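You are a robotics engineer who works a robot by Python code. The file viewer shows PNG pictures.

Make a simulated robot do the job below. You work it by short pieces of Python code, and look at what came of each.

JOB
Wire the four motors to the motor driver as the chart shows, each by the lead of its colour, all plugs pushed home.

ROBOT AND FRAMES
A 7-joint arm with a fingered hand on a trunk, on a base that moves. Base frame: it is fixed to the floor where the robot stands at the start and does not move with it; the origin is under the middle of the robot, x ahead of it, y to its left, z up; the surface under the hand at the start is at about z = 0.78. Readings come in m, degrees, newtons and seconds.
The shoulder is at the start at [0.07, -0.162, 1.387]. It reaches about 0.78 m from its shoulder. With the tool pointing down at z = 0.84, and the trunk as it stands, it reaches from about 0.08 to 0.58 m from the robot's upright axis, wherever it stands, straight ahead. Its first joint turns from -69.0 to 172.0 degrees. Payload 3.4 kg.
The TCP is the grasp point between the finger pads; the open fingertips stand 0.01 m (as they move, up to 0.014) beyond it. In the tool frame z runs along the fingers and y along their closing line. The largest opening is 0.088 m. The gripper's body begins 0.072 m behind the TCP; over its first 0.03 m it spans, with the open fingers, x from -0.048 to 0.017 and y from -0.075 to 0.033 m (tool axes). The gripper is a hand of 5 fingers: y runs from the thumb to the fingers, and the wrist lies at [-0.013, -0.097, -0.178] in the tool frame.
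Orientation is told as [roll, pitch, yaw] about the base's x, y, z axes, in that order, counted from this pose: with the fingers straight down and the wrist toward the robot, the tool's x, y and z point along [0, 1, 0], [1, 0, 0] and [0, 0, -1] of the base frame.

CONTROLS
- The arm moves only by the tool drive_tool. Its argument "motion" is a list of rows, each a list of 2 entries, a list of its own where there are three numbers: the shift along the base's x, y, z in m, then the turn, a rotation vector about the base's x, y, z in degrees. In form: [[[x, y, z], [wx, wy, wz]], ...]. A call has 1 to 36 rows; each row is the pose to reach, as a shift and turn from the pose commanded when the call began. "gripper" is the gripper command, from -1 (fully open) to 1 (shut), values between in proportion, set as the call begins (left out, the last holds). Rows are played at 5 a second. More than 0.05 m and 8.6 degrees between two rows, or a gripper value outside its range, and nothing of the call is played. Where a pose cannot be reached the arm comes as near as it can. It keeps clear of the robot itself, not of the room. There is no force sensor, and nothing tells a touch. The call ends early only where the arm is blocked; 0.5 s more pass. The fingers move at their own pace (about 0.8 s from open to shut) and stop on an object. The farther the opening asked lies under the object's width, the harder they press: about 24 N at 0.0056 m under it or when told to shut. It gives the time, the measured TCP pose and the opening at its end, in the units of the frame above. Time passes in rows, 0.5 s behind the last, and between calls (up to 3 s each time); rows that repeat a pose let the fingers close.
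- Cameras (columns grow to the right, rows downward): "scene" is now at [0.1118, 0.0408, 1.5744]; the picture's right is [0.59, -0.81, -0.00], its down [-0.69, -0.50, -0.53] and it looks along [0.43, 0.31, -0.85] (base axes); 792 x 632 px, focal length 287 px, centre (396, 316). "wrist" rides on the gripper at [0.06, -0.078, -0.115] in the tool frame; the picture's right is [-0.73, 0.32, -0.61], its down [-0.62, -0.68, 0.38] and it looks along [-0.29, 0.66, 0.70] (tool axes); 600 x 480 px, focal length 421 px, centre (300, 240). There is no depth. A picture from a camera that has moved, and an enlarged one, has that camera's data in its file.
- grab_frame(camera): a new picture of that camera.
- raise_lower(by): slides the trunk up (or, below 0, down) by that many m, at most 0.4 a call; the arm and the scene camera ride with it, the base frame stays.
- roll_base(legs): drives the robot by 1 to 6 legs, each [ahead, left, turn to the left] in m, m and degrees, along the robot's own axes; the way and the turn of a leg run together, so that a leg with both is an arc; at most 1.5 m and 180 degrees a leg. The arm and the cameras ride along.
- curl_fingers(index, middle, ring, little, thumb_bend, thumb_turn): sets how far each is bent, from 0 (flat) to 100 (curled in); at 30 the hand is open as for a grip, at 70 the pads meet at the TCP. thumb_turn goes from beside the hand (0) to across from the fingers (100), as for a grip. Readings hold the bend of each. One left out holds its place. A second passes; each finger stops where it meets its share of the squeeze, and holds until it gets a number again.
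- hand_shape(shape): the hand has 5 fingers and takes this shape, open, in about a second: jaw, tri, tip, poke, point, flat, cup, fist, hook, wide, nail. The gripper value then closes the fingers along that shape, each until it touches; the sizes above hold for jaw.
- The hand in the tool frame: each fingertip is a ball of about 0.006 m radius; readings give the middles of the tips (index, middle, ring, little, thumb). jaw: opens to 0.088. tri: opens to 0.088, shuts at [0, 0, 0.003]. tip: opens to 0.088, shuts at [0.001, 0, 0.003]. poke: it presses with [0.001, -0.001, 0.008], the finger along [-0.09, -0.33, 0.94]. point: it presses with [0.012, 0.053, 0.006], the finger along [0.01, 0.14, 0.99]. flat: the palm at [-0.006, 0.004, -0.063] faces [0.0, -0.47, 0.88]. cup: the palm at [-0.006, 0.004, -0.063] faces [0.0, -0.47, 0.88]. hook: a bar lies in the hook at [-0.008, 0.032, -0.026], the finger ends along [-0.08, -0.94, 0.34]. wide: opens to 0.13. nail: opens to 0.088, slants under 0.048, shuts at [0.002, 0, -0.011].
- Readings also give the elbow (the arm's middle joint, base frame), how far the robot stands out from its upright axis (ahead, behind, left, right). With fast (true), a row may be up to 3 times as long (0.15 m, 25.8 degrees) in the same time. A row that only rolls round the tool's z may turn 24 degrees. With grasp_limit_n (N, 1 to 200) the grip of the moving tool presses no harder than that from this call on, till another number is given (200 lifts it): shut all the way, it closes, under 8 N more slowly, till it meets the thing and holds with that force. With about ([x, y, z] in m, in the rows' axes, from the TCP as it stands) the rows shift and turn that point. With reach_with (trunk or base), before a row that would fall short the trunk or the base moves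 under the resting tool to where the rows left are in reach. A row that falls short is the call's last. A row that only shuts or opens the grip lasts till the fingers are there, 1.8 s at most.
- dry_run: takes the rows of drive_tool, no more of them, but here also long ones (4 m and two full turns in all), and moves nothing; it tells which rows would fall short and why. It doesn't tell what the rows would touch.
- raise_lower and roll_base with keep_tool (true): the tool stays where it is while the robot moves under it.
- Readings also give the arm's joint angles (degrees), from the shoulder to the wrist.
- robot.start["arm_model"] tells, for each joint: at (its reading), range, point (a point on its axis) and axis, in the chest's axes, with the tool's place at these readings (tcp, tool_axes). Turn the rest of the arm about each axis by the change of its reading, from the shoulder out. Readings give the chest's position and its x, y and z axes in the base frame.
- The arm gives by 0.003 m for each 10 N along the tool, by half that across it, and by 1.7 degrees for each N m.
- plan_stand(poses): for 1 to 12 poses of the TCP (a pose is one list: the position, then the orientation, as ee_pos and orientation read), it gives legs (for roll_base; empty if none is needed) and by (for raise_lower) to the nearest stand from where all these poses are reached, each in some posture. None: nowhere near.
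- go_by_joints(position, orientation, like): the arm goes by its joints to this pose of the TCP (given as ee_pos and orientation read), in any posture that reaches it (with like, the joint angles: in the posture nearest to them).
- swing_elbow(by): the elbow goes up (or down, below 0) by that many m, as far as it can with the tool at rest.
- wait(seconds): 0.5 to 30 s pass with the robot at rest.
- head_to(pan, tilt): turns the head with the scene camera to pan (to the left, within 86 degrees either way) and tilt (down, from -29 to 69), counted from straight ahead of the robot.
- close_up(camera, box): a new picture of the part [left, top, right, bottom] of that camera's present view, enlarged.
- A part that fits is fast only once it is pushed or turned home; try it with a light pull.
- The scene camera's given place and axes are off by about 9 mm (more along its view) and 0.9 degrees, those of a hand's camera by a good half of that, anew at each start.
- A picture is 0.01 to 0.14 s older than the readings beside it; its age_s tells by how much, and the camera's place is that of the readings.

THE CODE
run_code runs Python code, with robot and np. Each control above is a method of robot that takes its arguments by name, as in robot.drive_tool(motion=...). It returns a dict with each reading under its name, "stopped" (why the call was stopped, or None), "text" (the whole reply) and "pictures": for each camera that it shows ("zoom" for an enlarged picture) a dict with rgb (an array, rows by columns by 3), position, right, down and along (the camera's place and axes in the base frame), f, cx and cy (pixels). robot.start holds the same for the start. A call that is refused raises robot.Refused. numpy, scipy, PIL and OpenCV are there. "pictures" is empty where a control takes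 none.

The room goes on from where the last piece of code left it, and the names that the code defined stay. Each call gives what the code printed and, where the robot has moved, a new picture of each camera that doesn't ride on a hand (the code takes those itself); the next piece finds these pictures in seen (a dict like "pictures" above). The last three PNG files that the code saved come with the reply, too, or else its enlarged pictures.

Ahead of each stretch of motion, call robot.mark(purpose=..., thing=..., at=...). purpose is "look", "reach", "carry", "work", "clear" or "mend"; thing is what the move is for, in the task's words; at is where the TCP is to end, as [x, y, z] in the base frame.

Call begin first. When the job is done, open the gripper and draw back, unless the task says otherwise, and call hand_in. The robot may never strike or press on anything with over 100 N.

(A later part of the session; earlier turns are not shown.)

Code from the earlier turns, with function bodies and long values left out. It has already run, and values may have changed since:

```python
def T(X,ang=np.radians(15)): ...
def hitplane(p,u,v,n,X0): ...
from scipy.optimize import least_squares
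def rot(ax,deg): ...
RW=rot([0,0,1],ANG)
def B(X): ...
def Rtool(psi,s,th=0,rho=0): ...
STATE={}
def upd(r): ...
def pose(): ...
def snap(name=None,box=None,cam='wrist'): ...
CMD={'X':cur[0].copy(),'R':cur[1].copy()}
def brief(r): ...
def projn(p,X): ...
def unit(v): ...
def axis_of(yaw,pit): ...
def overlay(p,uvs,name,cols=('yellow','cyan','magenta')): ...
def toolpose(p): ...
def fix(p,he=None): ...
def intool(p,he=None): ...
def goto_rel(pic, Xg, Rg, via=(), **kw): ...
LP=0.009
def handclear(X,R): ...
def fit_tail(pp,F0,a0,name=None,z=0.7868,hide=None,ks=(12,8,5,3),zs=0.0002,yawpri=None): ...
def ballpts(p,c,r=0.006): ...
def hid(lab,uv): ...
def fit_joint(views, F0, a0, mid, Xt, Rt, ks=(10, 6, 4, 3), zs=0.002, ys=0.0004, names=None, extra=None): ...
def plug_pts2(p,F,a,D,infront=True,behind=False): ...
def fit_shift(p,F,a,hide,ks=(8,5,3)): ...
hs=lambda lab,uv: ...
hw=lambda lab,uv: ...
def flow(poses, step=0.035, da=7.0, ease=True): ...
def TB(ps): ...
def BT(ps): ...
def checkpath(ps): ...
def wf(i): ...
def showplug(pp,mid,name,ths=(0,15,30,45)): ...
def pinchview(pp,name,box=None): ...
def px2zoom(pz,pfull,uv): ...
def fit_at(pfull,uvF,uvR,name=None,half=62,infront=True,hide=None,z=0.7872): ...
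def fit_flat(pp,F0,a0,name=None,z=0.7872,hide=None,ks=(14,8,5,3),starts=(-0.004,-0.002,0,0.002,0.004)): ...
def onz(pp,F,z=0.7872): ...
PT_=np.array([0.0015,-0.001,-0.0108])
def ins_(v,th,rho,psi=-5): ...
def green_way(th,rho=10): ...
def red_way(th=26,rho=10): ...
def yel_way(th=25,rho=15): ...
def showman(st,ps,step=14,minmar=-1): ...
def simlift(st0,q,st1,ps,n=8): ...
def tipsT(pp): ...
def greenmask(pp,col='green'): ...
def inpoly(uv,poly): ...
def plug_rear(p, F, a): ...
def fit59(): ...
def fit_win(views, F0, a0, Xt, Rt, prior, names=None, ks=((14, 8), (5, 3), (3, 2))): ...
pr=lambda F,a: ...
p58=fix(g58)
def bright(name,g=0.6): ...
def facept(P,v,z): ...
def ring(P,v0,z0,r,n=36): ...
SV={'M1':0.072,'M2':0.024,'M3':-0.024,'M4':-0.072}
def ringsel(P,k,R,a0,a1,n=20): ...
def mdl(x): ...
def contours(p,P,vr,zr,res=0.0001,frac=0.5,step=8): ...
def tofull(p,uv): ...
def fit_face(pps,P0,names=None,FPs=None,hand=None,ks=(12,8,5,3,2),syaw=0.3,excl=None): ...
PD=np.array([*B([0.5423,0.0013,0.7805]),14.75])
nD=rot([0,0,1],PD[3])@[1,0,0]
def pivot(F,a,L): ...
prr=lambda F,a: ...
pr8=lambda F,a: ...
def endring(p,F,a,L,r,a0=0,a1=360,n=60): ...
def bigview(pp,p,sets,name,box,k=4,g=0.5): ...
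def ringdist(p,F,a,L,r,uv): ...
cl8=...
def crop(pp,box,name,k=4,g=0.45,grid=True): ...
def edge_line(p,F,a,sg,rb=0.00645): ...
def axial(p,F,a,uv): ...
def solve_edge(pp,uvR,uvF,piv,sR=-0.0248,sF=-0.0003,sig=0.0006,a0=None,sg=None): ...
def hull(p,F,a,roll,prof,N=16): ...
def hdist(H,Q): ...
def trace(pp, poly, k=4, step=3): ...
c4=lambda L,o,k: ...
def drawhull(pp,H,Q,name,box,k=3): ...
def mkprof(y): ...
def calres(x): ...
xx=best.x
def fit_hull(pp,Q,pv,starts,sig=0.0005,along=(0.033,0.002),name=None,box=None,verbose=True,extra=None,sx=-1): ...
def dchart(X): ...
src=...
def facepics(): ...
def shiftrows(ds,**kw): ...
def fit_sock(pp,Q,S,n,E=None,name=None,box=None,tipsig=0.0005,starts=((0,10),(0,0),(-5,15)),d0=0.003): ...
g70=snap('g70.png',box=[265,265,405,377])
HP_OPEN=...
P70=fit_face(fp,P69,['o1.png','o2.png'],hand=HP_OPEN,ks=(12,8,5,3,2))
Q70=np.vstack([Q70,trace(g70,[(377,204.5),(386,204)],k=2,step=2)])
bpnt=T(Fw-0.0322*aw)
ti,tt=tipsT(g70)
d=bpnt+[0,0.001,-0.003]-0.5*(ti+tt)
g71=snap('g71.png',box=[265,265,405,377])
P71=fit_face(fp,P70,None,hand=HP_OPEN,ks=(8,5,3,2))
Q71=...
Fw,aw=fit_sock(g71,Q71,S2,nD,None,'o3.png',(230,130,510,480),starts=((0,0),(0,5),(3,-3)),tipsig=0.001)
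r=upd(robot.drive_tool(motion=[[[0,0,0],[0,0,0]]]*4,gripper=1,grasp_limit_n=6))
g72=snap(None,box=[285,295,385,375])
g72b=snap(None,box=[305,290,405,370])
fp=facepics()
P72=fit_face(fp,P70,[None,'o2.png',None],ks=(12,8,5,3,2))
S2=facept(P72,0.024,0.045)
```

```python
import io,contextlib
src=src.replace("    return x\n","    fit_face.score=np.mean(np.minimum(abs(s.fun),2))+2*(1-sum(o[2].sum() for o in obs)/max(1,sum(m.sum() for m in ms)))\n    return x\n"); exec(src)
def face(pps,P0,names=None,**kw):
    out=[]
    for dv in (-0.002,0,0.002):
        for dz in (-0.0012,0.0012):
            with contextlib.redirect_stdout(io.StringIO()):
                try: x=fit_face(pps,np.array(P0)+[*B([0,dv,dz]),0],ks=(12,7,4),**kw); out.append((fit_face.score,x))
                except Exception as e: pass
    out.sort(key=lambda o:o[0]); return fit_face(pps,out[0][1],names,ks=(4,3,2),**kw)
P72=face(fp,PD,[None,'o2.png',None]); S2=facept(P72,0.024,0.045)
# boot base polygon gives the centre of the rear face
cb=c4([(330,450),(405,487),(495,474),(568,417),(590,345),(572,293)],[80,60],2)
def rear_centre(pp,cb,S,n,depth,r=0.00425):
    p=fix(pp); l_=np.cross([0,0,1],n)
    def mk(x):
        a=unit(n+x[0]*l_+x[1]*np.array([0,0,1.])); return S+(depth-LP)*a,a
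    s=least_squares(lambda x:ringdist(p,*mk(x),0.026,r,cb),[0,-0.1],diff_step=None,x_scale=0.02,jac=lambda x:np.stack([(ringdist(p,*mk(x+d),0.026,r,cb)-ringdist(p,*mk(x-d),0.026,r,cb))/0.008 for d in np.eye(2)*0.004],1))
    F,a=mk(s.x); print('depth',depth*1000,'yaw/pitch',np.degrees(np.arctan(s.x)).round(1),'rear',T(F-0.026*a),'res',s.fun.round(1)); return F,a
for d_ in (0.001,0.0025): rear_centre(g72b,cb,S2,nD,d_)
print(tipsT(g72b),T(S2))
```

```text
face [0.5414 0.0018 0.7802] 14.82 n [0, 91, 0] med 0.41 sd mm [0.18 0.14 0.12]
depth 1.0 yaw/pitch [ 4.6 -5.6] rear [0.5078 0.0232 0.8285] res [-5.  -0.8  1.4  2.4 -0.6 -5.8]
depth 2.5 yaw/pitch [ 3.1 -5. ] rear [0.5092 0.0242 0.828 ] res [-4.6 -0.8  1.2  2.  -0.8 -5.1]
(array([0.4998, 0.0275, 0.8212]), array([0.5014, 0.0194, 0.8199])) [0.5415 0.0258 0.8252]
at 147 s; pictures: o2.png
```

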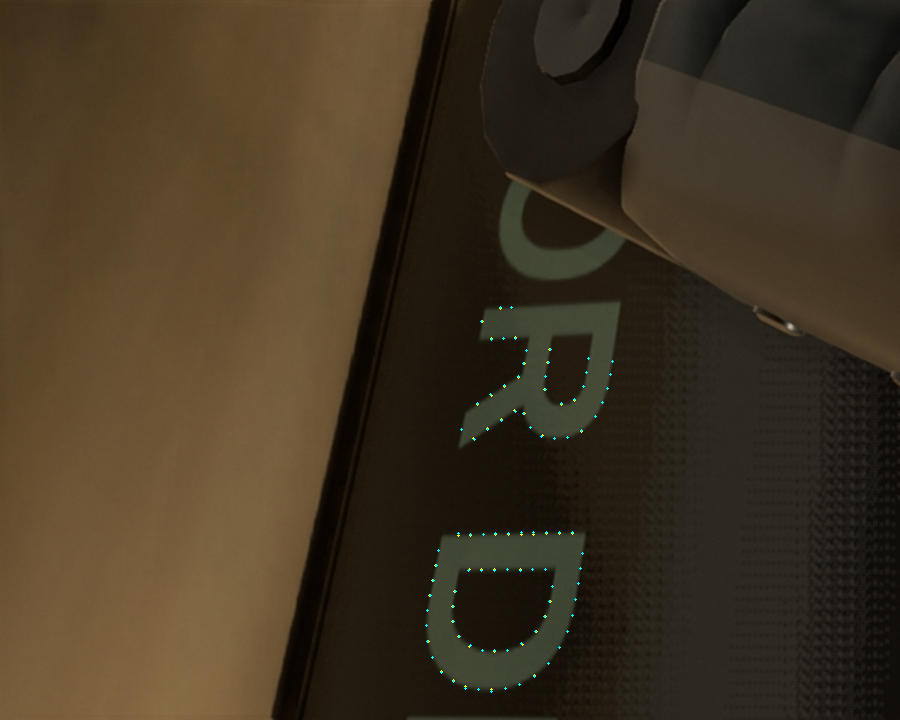

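```python
robot.mark(purpose='work',thing='green lead, right plug into M2',at=[float(x) for x in CMD['X']+0.012*nD])
r=shiftrows([[0.002,0.001,-0.001],[0.004,0.0015,-0.002],[0.006,0.0017,-0.0024],[0.008,0.0017,-0.0025],[0.010,0.0017,-0.0025]])
g73=snap(None,box=[295,285,395,365]); crop(g73,(60,20,500,480),'o1.png',k=2); print(STATE['fingertips'],tipsT(g73),T(CMD['X']))
fp=facepics(); P73=face(fp,PD); S2=facept(P73,0.024,0.045)
```

```text
t 148.8 stopped None tcp(T) [0.5174 0.0285 0.8096] ori [-24.3, -10.5, 103.9] w 0.0 q [23.4, 44.3, -63.2, 84.8, -11.1, -23.7, 40.3]
   elbow(T) [ 0.4324 -0.316   1.0929] base [0.0981, -0.2015, 64.7] chest z 1.306 bend [76.0, 100.0, 100.0, 100.0, 54.0, 100.0]
[[0.0034, 0.0019, -0.0112], [-0.007, -0.0014, -0.0494], [-0.021, -0.0043, -0.0533], [-0.0312, -0.0046, -0.0591], [0.0017, -0.0063, -0.0106]] (array([0.5104, 0.0293, 0.8186]), array([0.512 , 0.0212, 0.8173])) [0.5181 0.0286 0.8093]
face [0.5423 0.0017 0.7808] 14.68 n [0, 95, 0] med 0.4 sd mm [0.15 0.12 0.1 ]
at 149 s; pictures: scene, o1.png
```

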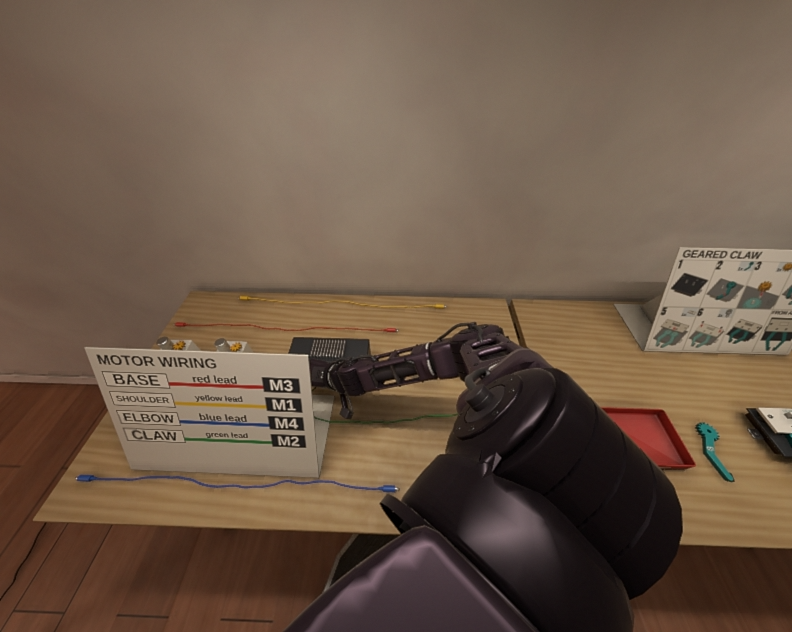

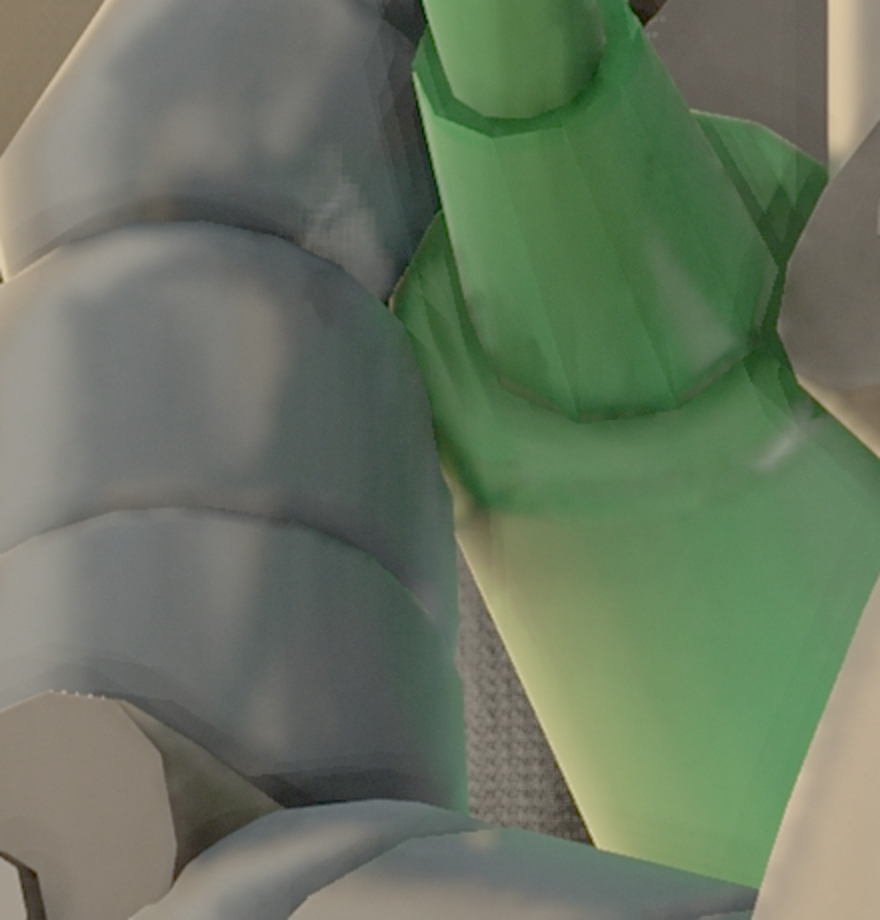

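```python
PTN=PT_.copy(); PTF=np.array([0.0005,-0.0005,-0.002])
def PF(Xp_,psi,th,rho=0): R=Rtool(psi,-1,th,rho); return (np.array(Xp_)-R@PTF,R)
for th in (10,13,16,20): print(th,handclear(*PF([0.5423-0.0325,0.0253,0.825],0,th,10)))
Pn=PF([0.5005,0.025,0.8245],0,15,10)
robot.mark(purpose='mend',thing='green lead, right plug (regrip at M2)',at=[float(x) for x in B(Pn[0])])
r=upd(robot.hand_shape(shape='tip')); brief(r)
g74=snap('g74.png',box=[265,255,405,367]); bright('g74.png',0.55); w74=snap('w74.png')
```

```text
10 {'cam': 57, 'bar': 81, 'little': 3, 'palm': 27, 'fing': 30}
13 {'cam': 54, 'bar': 78, 'little': 5, 'palm': 31, 'fing': 31}
16 {'cam': 51, 'bar': 75, 'little': 7, 'palm': 32, 'fing': 31}
20 {'cam': 48, 'bar': 71, 'little': 11, 'palm': 29, 'fing': 29}
t 149.7 stopped None tcp(T) [0.517  0.0281 0.809 ] ori [-24.3, -10.4, 103.9] w 0.0805 q [23.4, 44.4, -63.2, 85.0, -11.1, -23.8, 40.3]
   elbow(T) [ 0.4303 -0.3195  1.0937] base [0.0981, -0.2015, 64.7] chest z 1.306 bend [31.0, 93.0, 96.0, 98.0, 15.0, 99.0]
at 150 s; pictures: scene, g74.png, w74.png
```

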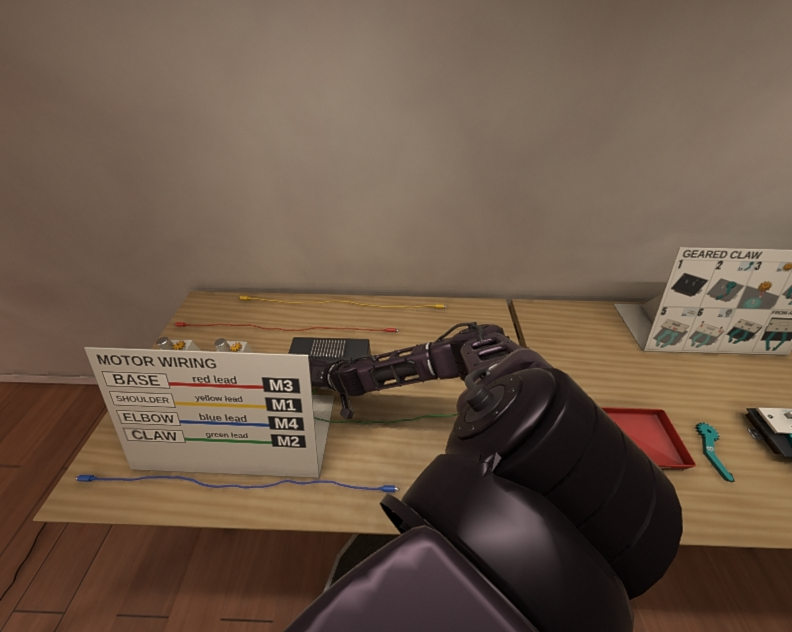

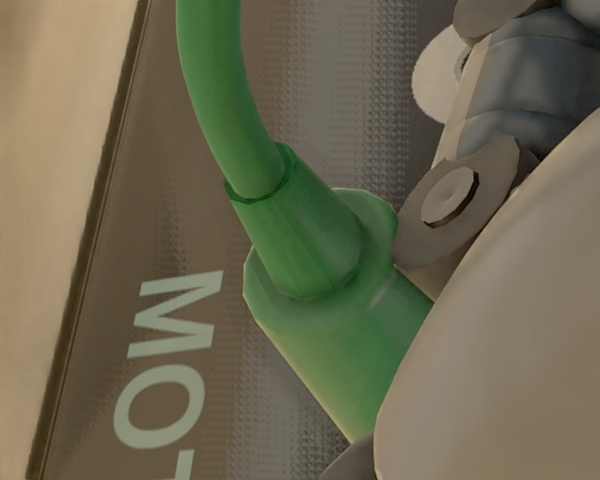

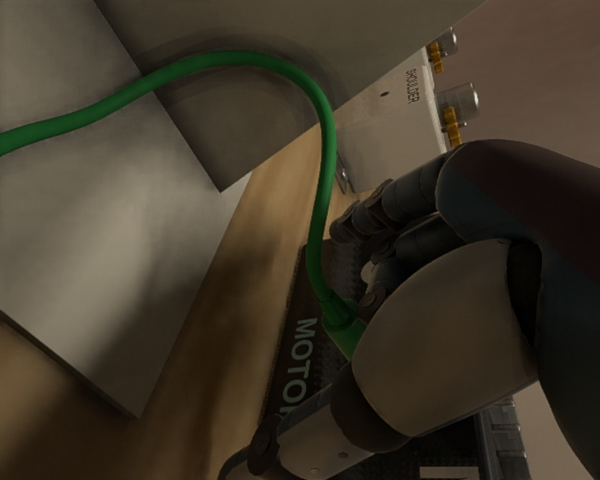

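```python
HP_TIPOPEN=[(325,232),(345,203),(385,180),(440,152),(462,134),(600,150),(600,480),(215,480),(250,430),(262,412),(280,414),(326,386),(345,360),(352,345),(355,300),(358,260)]
f74=snap(None,box=[260,300,385,400])
P74=face([f74,g74],PD,['o1.png',None],hand=HP_TIPOPEN); S2=facept(P74,0.024,0.045)
Q74=np.vstack([trace(g74,[(253,247),(246,262),(244,290),(254,317),(346,436)],k=3,step=2.5),trace(g74,[(334,189),(365,190),(390,204),(397,216)],k=3,step=2.5)])
Fw,aw=fit_sock(g74,Q74,S2,nD,None,'o3.png',(200,120,480,470),starts=((0,0),(0,5),(3,-3)),tipsig=0.0004)
print('rear',T(Fw-0.026*aw),T(S2))
```

```text
face [0.5421 0.0018 0.78  ] 14.74 n [208, 139] med 0.24 sd mm [0.09 0.09 0.05]
cost 8.01 tip depth/left/up mm [ 1.9  0.5 -0.5] yaw/pitch [3.9 1.7]
cost 8.01 tip depth/left/up mm [ 1.9  0.5 -0.5] yaw/pitch [3.9 1.7]
cost 8.01 tip depth/left/up mm [ 1.9  0.5 -0.5] yaw/pitch [3.9 1.7]
rear [0.5092 0.024  0.8235] [0.5422 0.0258 0.825 ]
at 150 s; pictures: o1.png, o3.png
```

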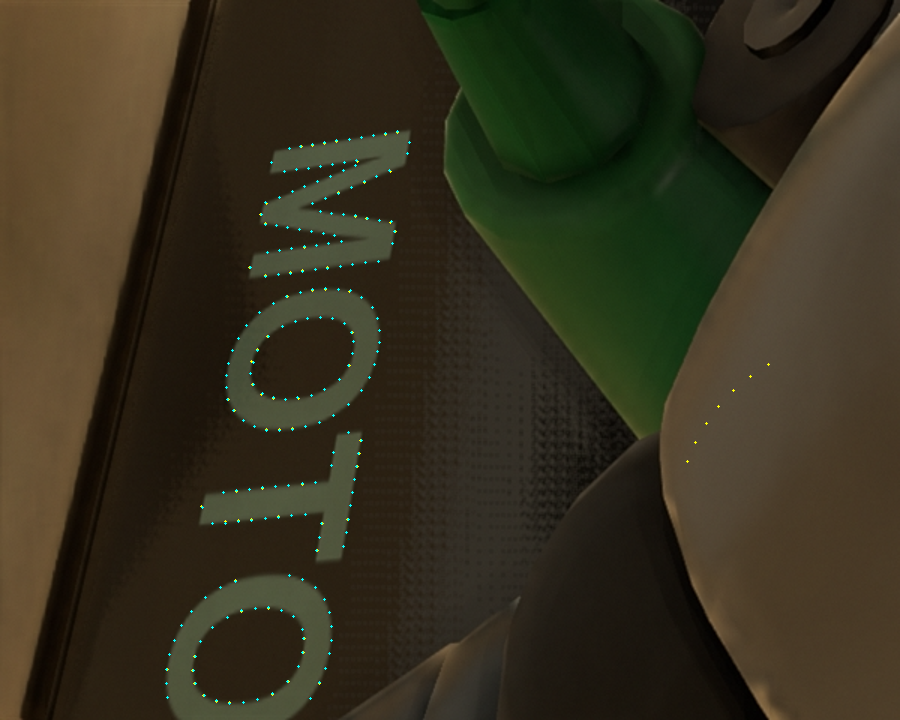

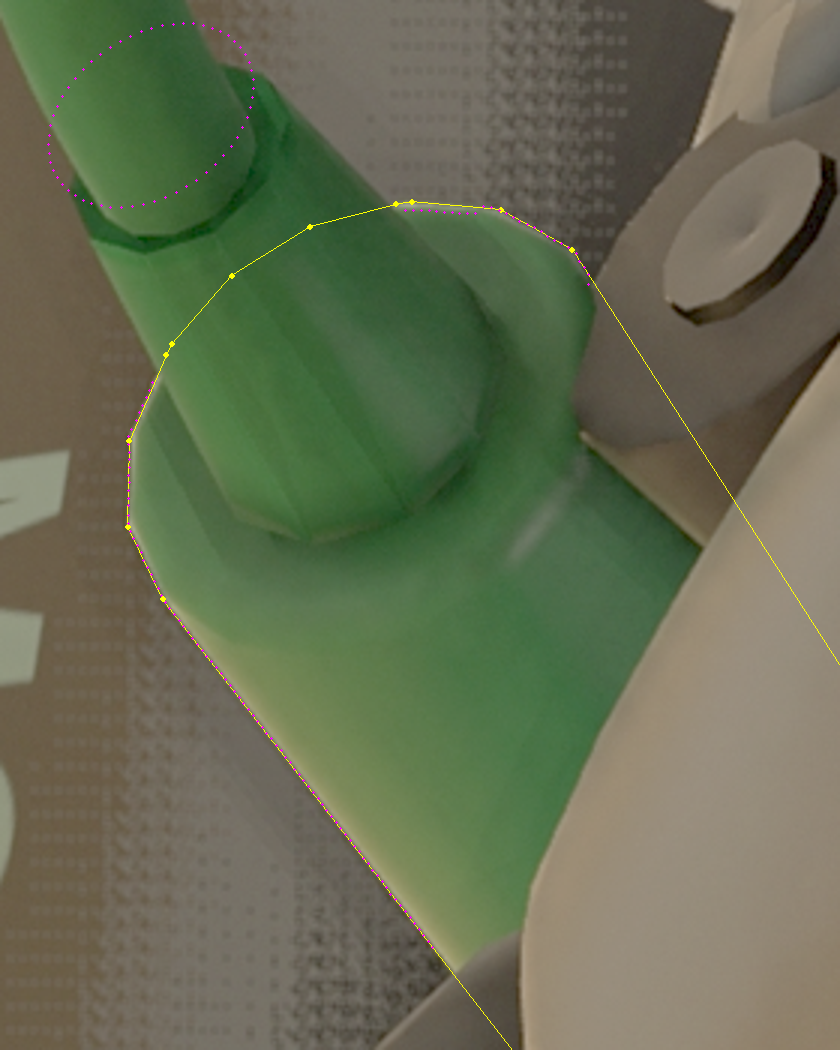

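```python
Pn=PF([0.5008,0.0245,0.8238],0,12,10); print(handclear(*Pn))
Xt,Rt=toolpose(g74)
r=goto_rel(g74,B(Pn[0]),RW@Pn[1],via=[(Xt+B([-0.008,0,0.006]),rot(B([0,1,0]),5)@Rt)],dl=0.008,da=4,gripper=1-2*0.02/0.088,grasp_limit_n=200)
g75=snap('g75.png',box=[245,255,385,367]); bright('g75.png',0.55); print(STATE['fingertips'],tipsT(g75))
```

```text
{'cam': 50, 'bar': 74, 'little': 12, 'palm': 29, 'fing': 25}
t 151.3 stopped None tcp(T) [0.5014 0.0227 0.8228] ori [-12.0, -9.8, 105.2] w 0.0215 q [34.1, 50.4, -76.4, 87.4, 10.0, -16.7, 37.1]
   elbow(T) [ 0.4586 -0.3175  1.1281] base [0.0981, -0.2015, 64.7] chest z 1.306 bend [65.0, 93.0, 95.0, 96.0, 59.0, 100.0]
[[0.0004, 0.0121, 0.0029], [-0.007, -0.0031, -0.0393], [-0.0209, -0.0064, -0.0463], [-0.0303, -0.007, -0.0516], [0.0, -0.0161, 0.0021]] (array([0.5018, 0.0363, 0.8221]), array([0.5021, 0.0084, 0.8182]))
at 151 s; pictures: scene, g75.png
```

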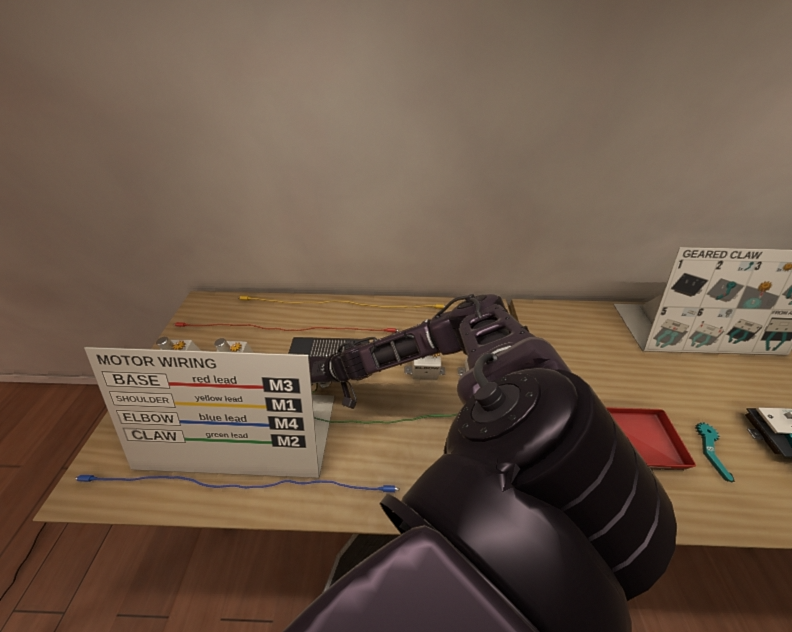

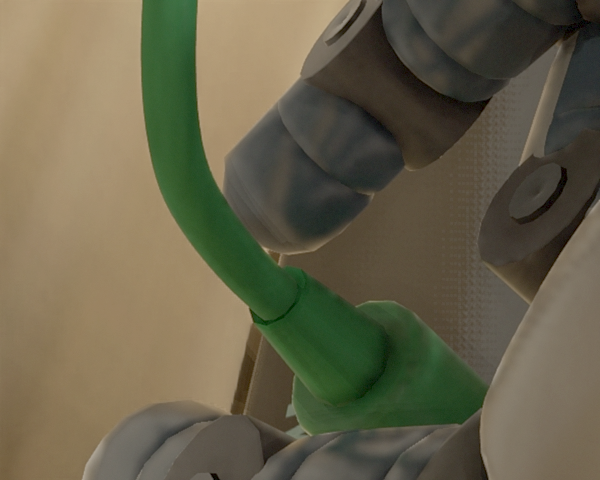

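```python
r=shiftrows([[-0.0008,0.0012,-0.0022]]*3,gripper=1-2*0.004/0.088)
g76=snap('g76.png',box=[255,265,395,377]); bright('g76.png',0.55); print(STATE['fingertips'],tipsT(g76))
```

```text
t 152.6 stopped None tcp(T) [0.4997 0.0248 0.8213] ori [-12.0, -9.8, 105.2] w 0.0046 q [34.0, 49.8, -76.3, 86.8, 9.7, -16.7, 37.2]
   elbow(T) [ 0.4608 -0.3192  1.1254] base [0.0981, -0.2015, 64.7] chest z 1.306 bend [70.0, 93.0, 96.0, 97.0, 68.0, 100.0]
[[0.002, 0.0051, 0.003], [-0.007, -0.0031, -0.0393], [-0.0209, -0.0064, -0.0463], [-0.0303, -0.007, -0.0516], [0.0, -0.0081, 0.0021]] (array([0.4994, 0.0313, 0.8194]), array([0.5012, 0.018 , 0.8184]))
at 153 s; pictures: scene, g76.png
```

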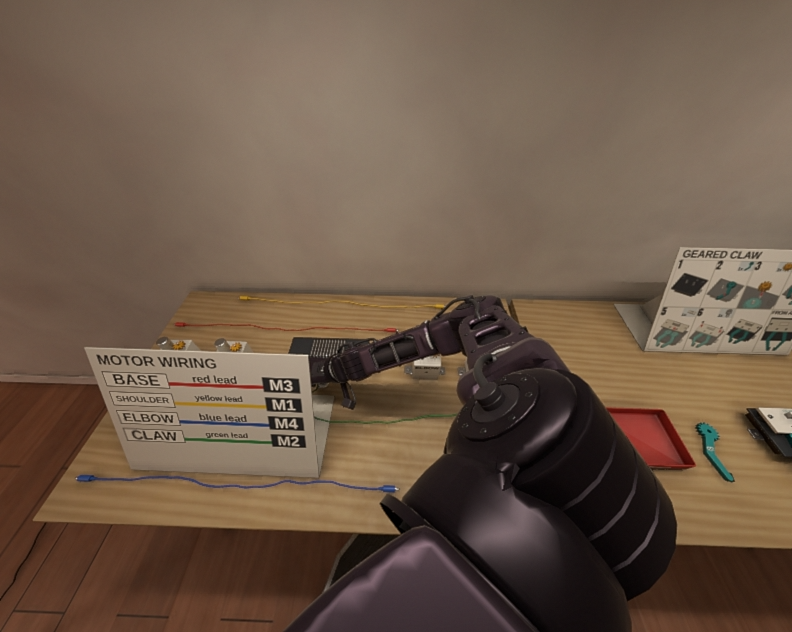

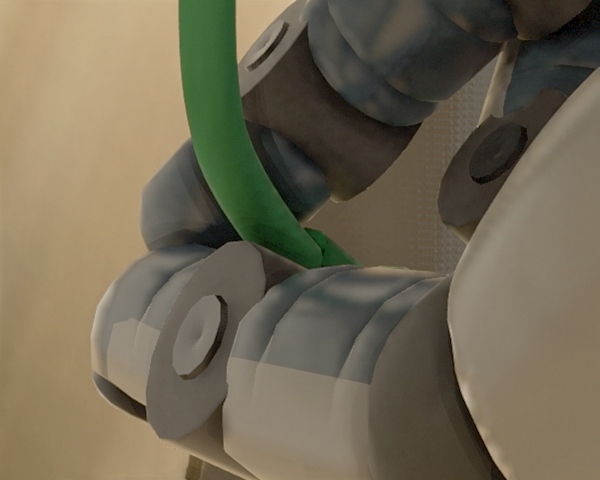

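```python
pt=intool(g76)
for y_ in (-0.0015,0,-0.003): print(y_,hitplane(pt,296,263,[0,1,0],[0,y_,0]).round(4), T(toolpose(g76)[0]+toolpose(g76)[1]@hitplane(pt,296,263,[0,1,0],[0,y_,0])).round(4))
pt5=intool(g75); print('before',T(toolpose(g75)[0]+toolpose(g75)[1]@hitplane(pt5,279,295,[0,1,0],[0,0.001,0])).round(4), T(Fw-0.037*aw))
w76=snap('w76.png'); bright('w76.png',0.6)
```

```text
-0.0015 [-0.0012 -0.0015 -0.0068] [0.5006 0.023  0.8284]
0 [-0.0025  0.     -0.0048] [0.5023 0.0248 0.8269]
-0.003 [ 0.0001 -0.003  -0.0089] [0.4989 0.0212 0.8299]
before [0.5019 0.025  0.8226] [0.4982 0.0233 0.8232]
at 153 s; pictures: w76.png
```

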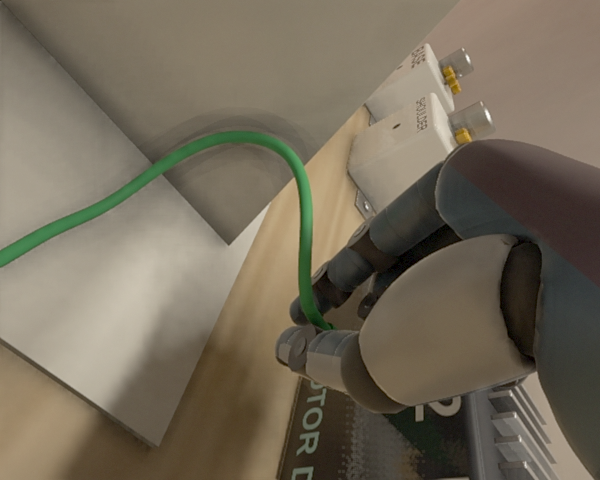

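```python
robot.mark(purpose='work',thing='green lead, right plug into M2',at=[float(x) for x in CMD['X']+0.014*nD])
r=shiftrows([[0.001,0.001,-0.002],[0.003,0.001,-0.0035],[0.005,0.001,-0.0038],[0.007,0.001,-0.0038],[0.009,0.001,-0.0038],[0.011,0.001,-0.0038]])
g77=snap('g77.png',box=[255,265,395,377]); bright('g77.png',0.55); print(STATE['fingertips'],tipsT(g77),T(CMD['X']),T(toolpose(g77)[0]))
```

```text
t 154.3 stopped None tcp(T) [0.5101 0.026  0.8177] ori [-12.0, -9.8, 105.2] w 0.0029 q [35.6, 49.3, -77.9, 83.6, 11.3, -14.2, 36.5]
   elbow(T) [ 0.4609 -0.3134  1.1245] base [0.0981, -0.2015, 64.7] chest z 1.306 bend [67.0, 93.0, 95.0, 96.0, 69.0, 100.0]
[[0.0014, 0.0075, 0.0027], [-0.0065, -0.0034, -0.0385], [-0.0214, -0.006, -0.0468], [-0.0303, -0.0074, -0.0524], [0.0002, -0.0091, 0.0032]] (array([0.51  , 0.0348, 0.8152]), array([0.5113, 0.0185, 0.8122])) [0.5122 0.0275 0.8164] [0.5108 0.0269 0.8169]
at 154 s; pictures: scene, g77.png
```

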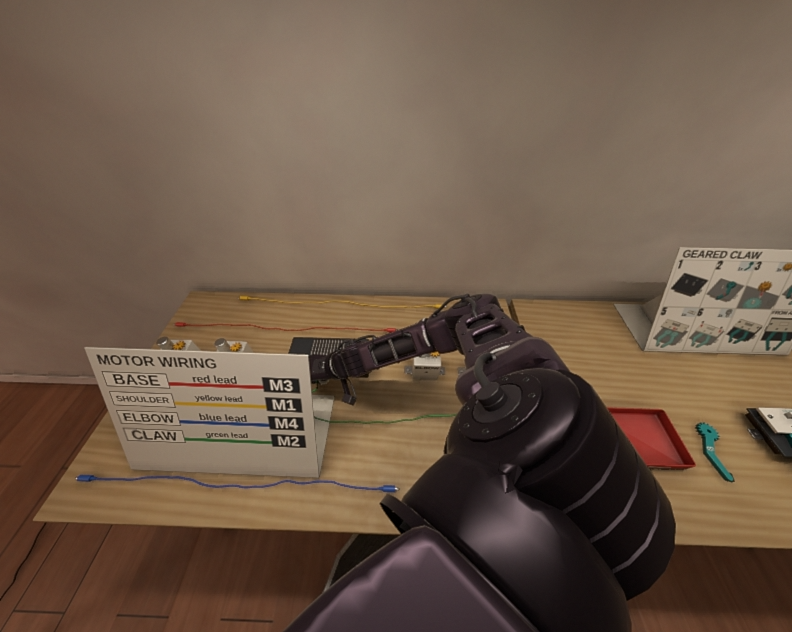

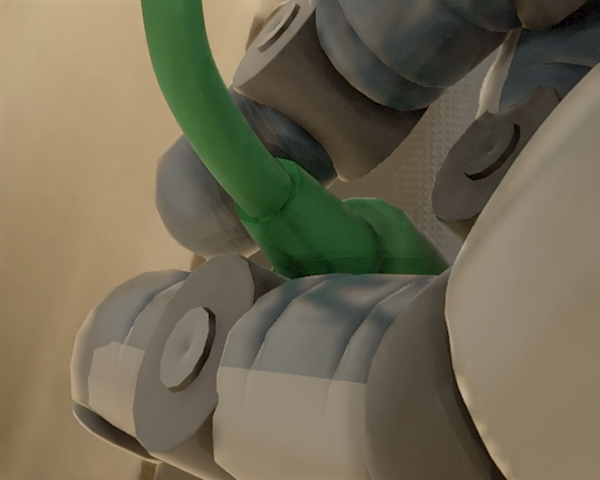

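```python
HP_TIP=[(285,295),(320,255),(350,225),(385,185),(398,170),(440,152),(462,134),(600,150),(600,480),(540,390),(400,420),(365,415),(340,395),(295,380),(268,365),(268,340),(285,322)]
f77=[snap(None,box=[255,368,395,480]),snap(None,box=[380,380,505,480])]
P77=face(f77,PD,['o1.png',None],hand=HP_TIP); S2=facept(P77,0.024,0.045)
g77b=snap(None,box=[285,275,385,355]); crop(g77b,(100,100,500,400),'o2.png',k=3,g=0.5)
```

```text
face [0.5417 0.0011 0.7807] 14.85 n [169, 0] med 0.21 sd mm [0.06 0.07 0.07]
at 154 s; pictures: o1.png, o2.png
```

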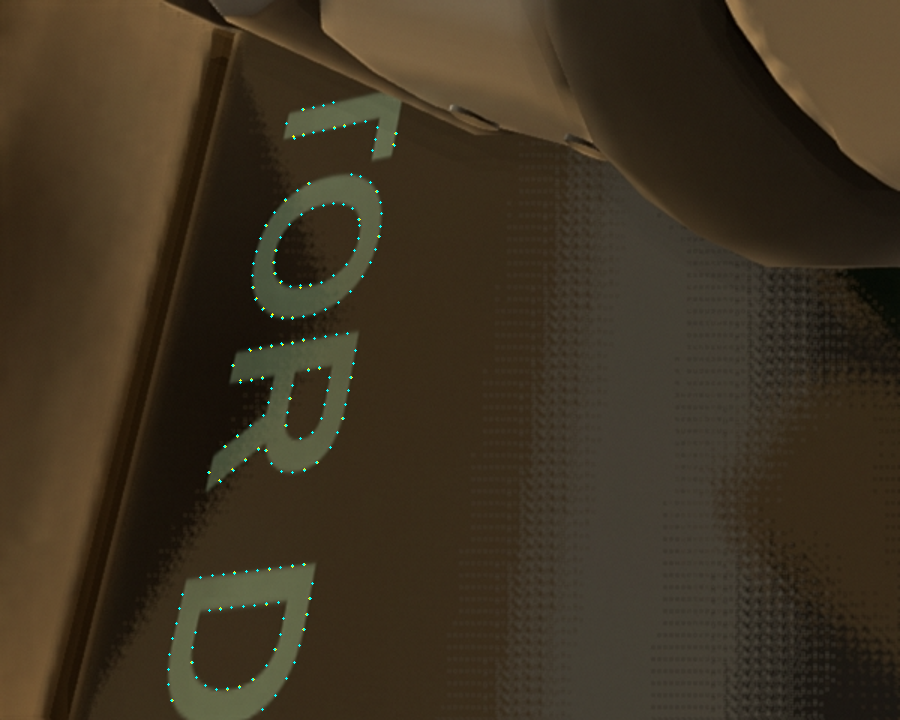

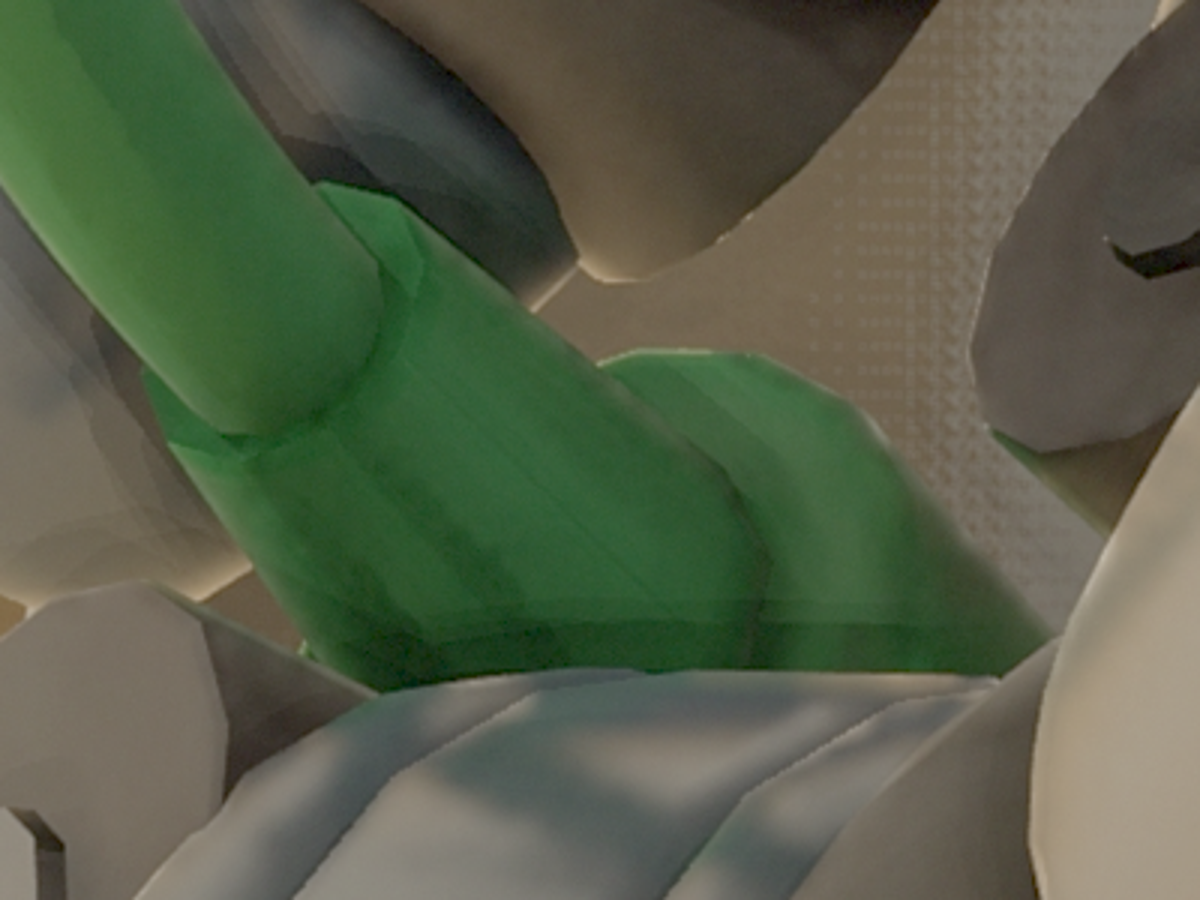

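```python
a8h=axis_of(xx[3],xx[4])
s=least_squares(lambda x:ringdist(p58,xx[:3],a8h,x[0],x[1],cl8),[0.0368,0.0026],x_scale=1e-3,diff_step=1e-2); print(s.x,s.fun.round(1)); Le,Re=s.x
def ringdist(p,F,a,L,r,uv):
    c=projn(p,endring(p,F,a,L,r,n=49)[0][:-1]); return hdist(c,np.array(uv))
Q77=trace(g77b,c4([(605,362),(640,350),(748,353),(850,402),(915,475),(1045,627)],[100,100],3),k=2,step=2.5)
E77=c4([(318,184),(398,195),(425,265),(400,335),(245,455),(168,442),(143,372)],[100,100],3)
Fw,aw=fit_sock(g77b,Q77,S2,nD,E77,'o3.png',(100,100,500,440),starts=((0,0),(0,-5),(3,-3)),tipsig=0.0003,d0=0.005)
print('rear',T(Fw-0.026*aw),T(S2),tipsT(g77b))
```

```text
[0.0365 0.0027] [ 0.3 -0.1  2.  -0.1 -0.8  0.2 -1.6 -2.3  0.1 -0.7  0.7  0.8  1.7  0.3]
cost 8.54 tip depth/left/up mm [ 1.9  0.5 -0.4] yaw/pitch [ 7.9 -5.5]
cost 8.54 tip depth/left/up mm [ 1.9  0.5 -0.4] yaw/pitch [ 7.9 -5.5]
cost 8.54 tip depth/left/up mm [ 1.9  0.5 -0.4] yaw/pitch [ 7.9 -5.5]
rear [0.5091 0.021  0.8286] [0.5418 0.0251 0.8257] (array([0.51  , 0.0348, 0.8152]), array([0.5113, 0.0185, 0.8122]))
at 154 s; pictures: o3.png
```

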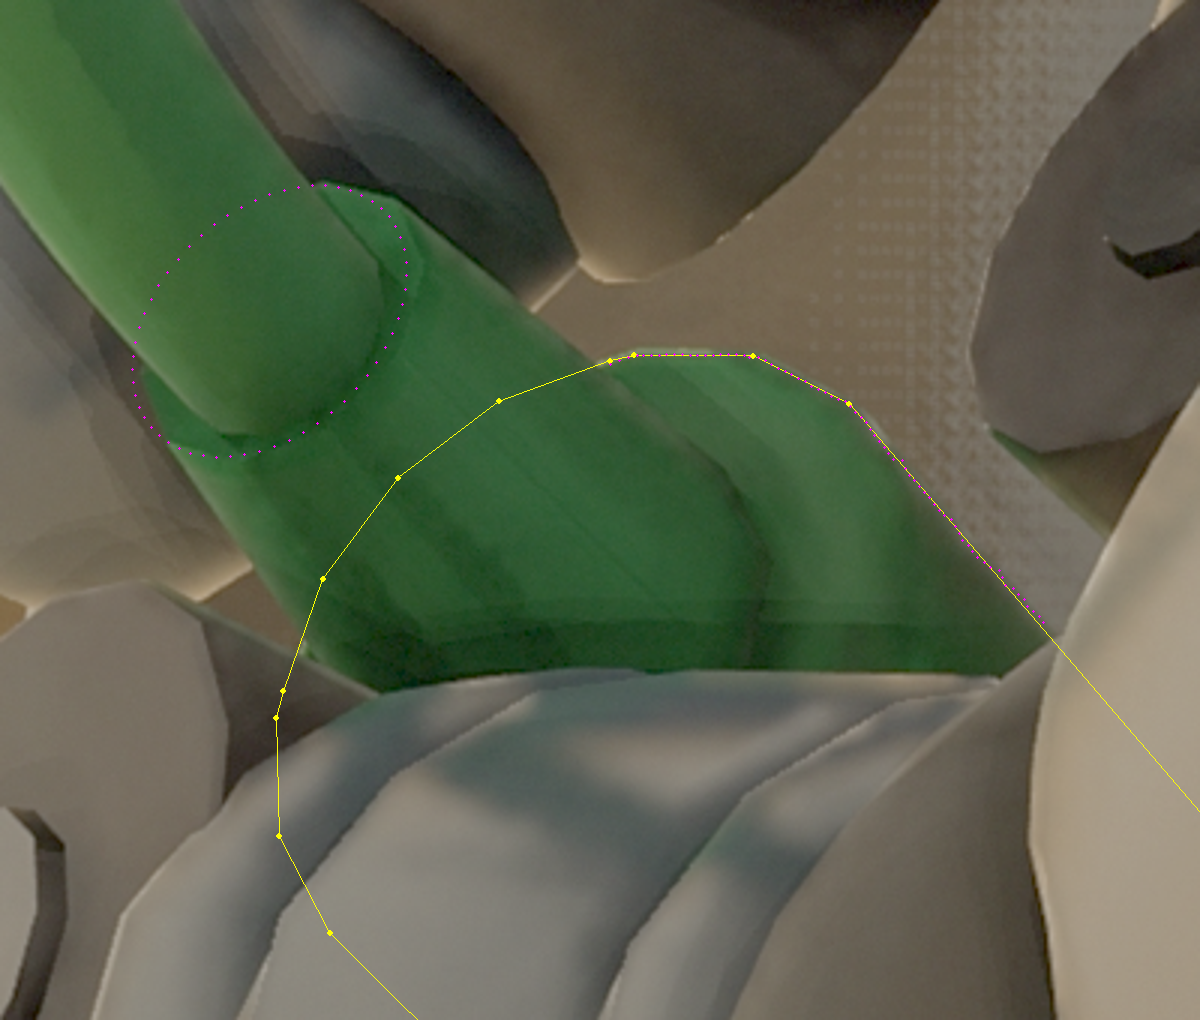

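```python
PTF=np.array([0.0008,-0.001,0.0027])
for th in (4,6,8): print(th,handclear(*PF([0.5423-0.0305,0.0253,0.825],0,th,10)))
Pn=PF([0.5022,0.0245,0.823],0,7,10)
robot.mark(purpose='mend',thing='green lead, right plug (regrip at M2)',at=[float(x) for x in B(Pn[0])])
Xt,Rt=toolpose(g77b)
r=goto_rel(g77b,B(Pn[0]),RW@Pn[1],via=[(Xt+B([-0.005,0,0.0]),Rt),(Xt+B([-0.009,-0.001,0.003]),Rt)],dl=0.008,da=4,gripper=1-2*0.02/0.088)
g78=snap('g78.png',box=[240,260,380,372]); bright('g78.png',0.55); print(STATE['fingertips'],tipsT(g78))
```

```text
4 {'cam': 64, 'bar': 89, 'little': 1, 'palm': 24, 'fing': 26}
6 {'cam': 62, 'bar': 86, 'little': 2, 'palm': 26, 'fing': 27}
8 {'cam': 59, 'bar': 84, 'little': 4, 'palm': 28, 'fing': 28}
t 155.6 stopped None tcp(T) [0.5034 0.0239 0.8248] ori [-7.1, -10.3, 104.8] w 0.0182 q [40.6, 51.3, -84.4, 84.7, 18.9, -10.7, 36.4]
   elbow(T) [ 0.4713 -0.3061  1.1449] base [0.0981, -0.2015, 64.7] chest z 1.306 bend [61.0, 93.0, 95.0, 96.0, 61.0, 100.0]
[[0.0, 0.0155, 0.0031], [-0.0065, -0.0034, -0.0385], [-0.0214, -0.006, -0.0468], [-0.0303, -0.0074, -0.0524], [0.0003, -0.017, 0.0031]] (array([0.5047, 0.041 , 0.8247]), array([0.5043, 0.009 , 0.8188]))
at 156 s; pictures: scene, g78.png
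```

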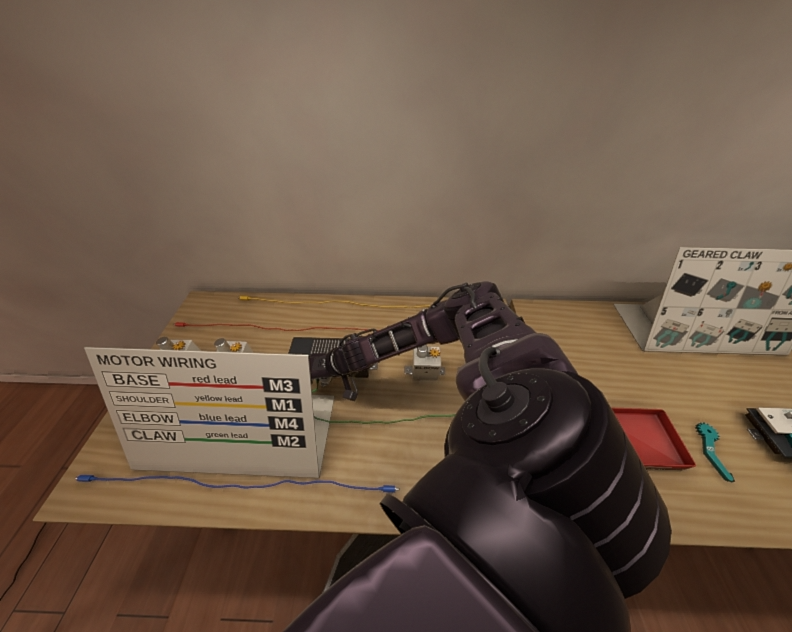

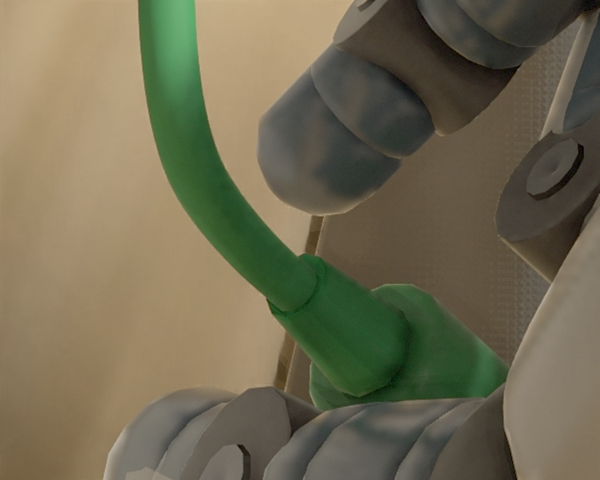

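```python
import inspect
a1=snap('/tmp/a1.png',box=[220,240,400,384]); a0=snap('/tmp/a0.png')
print(tipsT(a1)); print(T(CMD['X']),T(pose()[0]))
s1=snap('/tmp/s1.png',cam='scene')
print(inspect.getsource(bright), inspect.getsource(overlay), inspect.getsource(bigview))
```

```text
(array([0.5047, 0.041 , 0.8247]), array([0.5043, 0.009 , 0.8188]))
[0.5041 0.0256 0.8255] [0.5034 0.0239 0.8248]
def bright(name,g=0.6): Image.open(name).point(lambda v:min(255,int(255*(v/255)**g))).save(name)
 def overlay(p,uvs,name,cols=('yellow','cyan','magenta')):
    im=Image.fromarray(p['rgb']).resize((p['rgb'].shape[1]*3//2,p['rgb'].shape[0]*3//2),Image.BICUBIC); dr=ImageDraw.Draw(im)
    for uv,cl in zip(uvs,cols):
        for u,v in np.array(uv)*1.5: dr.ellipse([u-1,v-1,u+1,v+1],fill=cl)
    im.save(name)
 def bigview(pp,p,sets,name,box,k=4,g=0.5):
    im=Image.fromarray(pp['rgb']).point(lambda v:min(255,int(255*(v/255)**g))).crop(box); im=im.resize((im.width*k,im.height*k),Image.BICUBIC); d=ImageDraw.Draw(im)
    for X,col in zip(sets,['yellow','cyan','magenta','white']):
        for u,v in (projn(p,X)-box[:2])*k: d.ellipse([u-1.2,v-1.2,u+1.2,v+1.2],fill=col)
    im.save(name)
at 156 s; pictures: a1.png, a0.png, s1.png
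```

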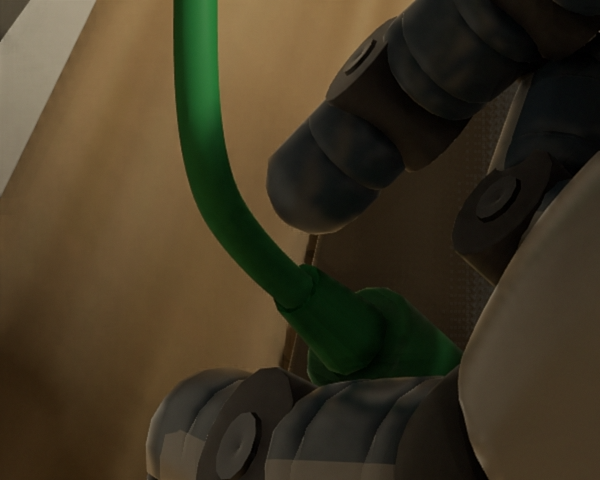

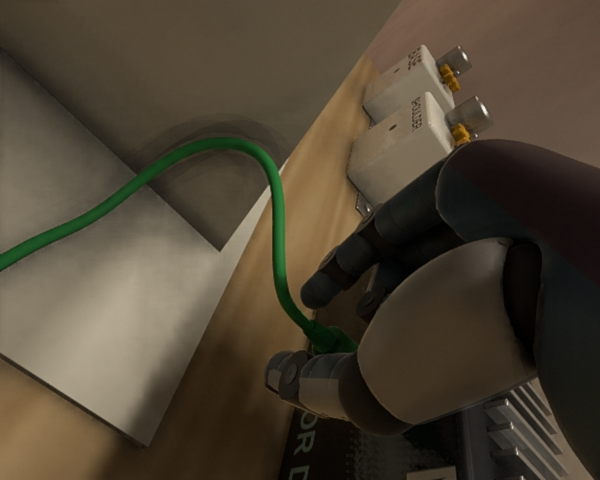

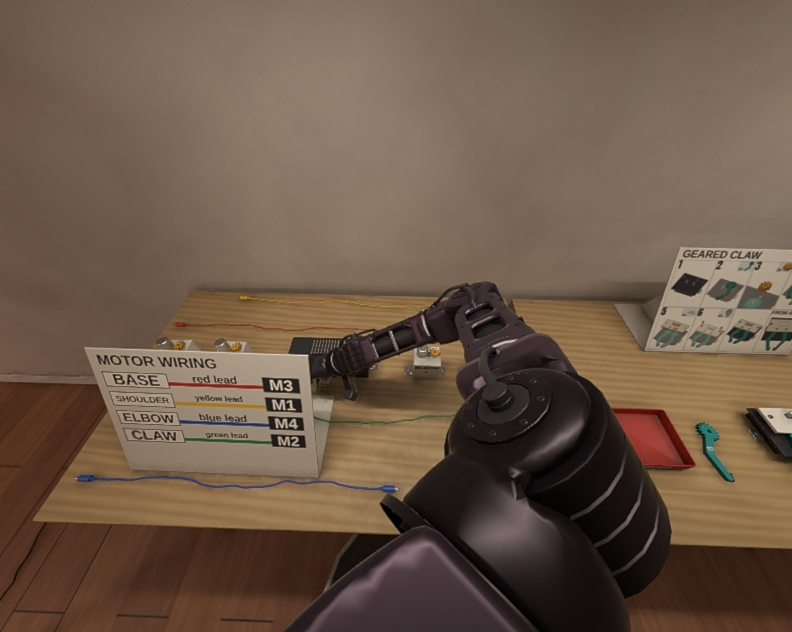

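```python
pinchview(a1,'/tmp/a2.png')
p=fix(a1)
tp=tipsT(a1)
rear=B([0.5092,0.024,0.8235]); 
S2=facept(PD,SV['M2'] if isinstance(SV,dict) else SV[1],0.045); print(T(S2),T(nD))
ax=unit(S2-rear)
bigview(a1,p,[np.array([rear+ax*s for s in np.linspace(-0.0105,0.026,30)]),np.array([B(tp[0]*(1-s)+tp[1]*s) for s in np.linspace(0,1,33)])],'/tmp/a3.png',[200,130,520,440],k=3)
print(STATE['fingertips'])
```

```text
[0.5424 0.0253 0.8255] [ 1.     -0.0044  0.    ]
[[0.0, 0.0155, 0.0031], [-0.0065, -0.0034, -0.0385], [-0.0214, -0.006, -0.0468], [-0.0303, -0.0074, -0.0524], [0.0003, -0.017, 0.0031]]
at 156 s; pictures: a2.png, a3.png
```

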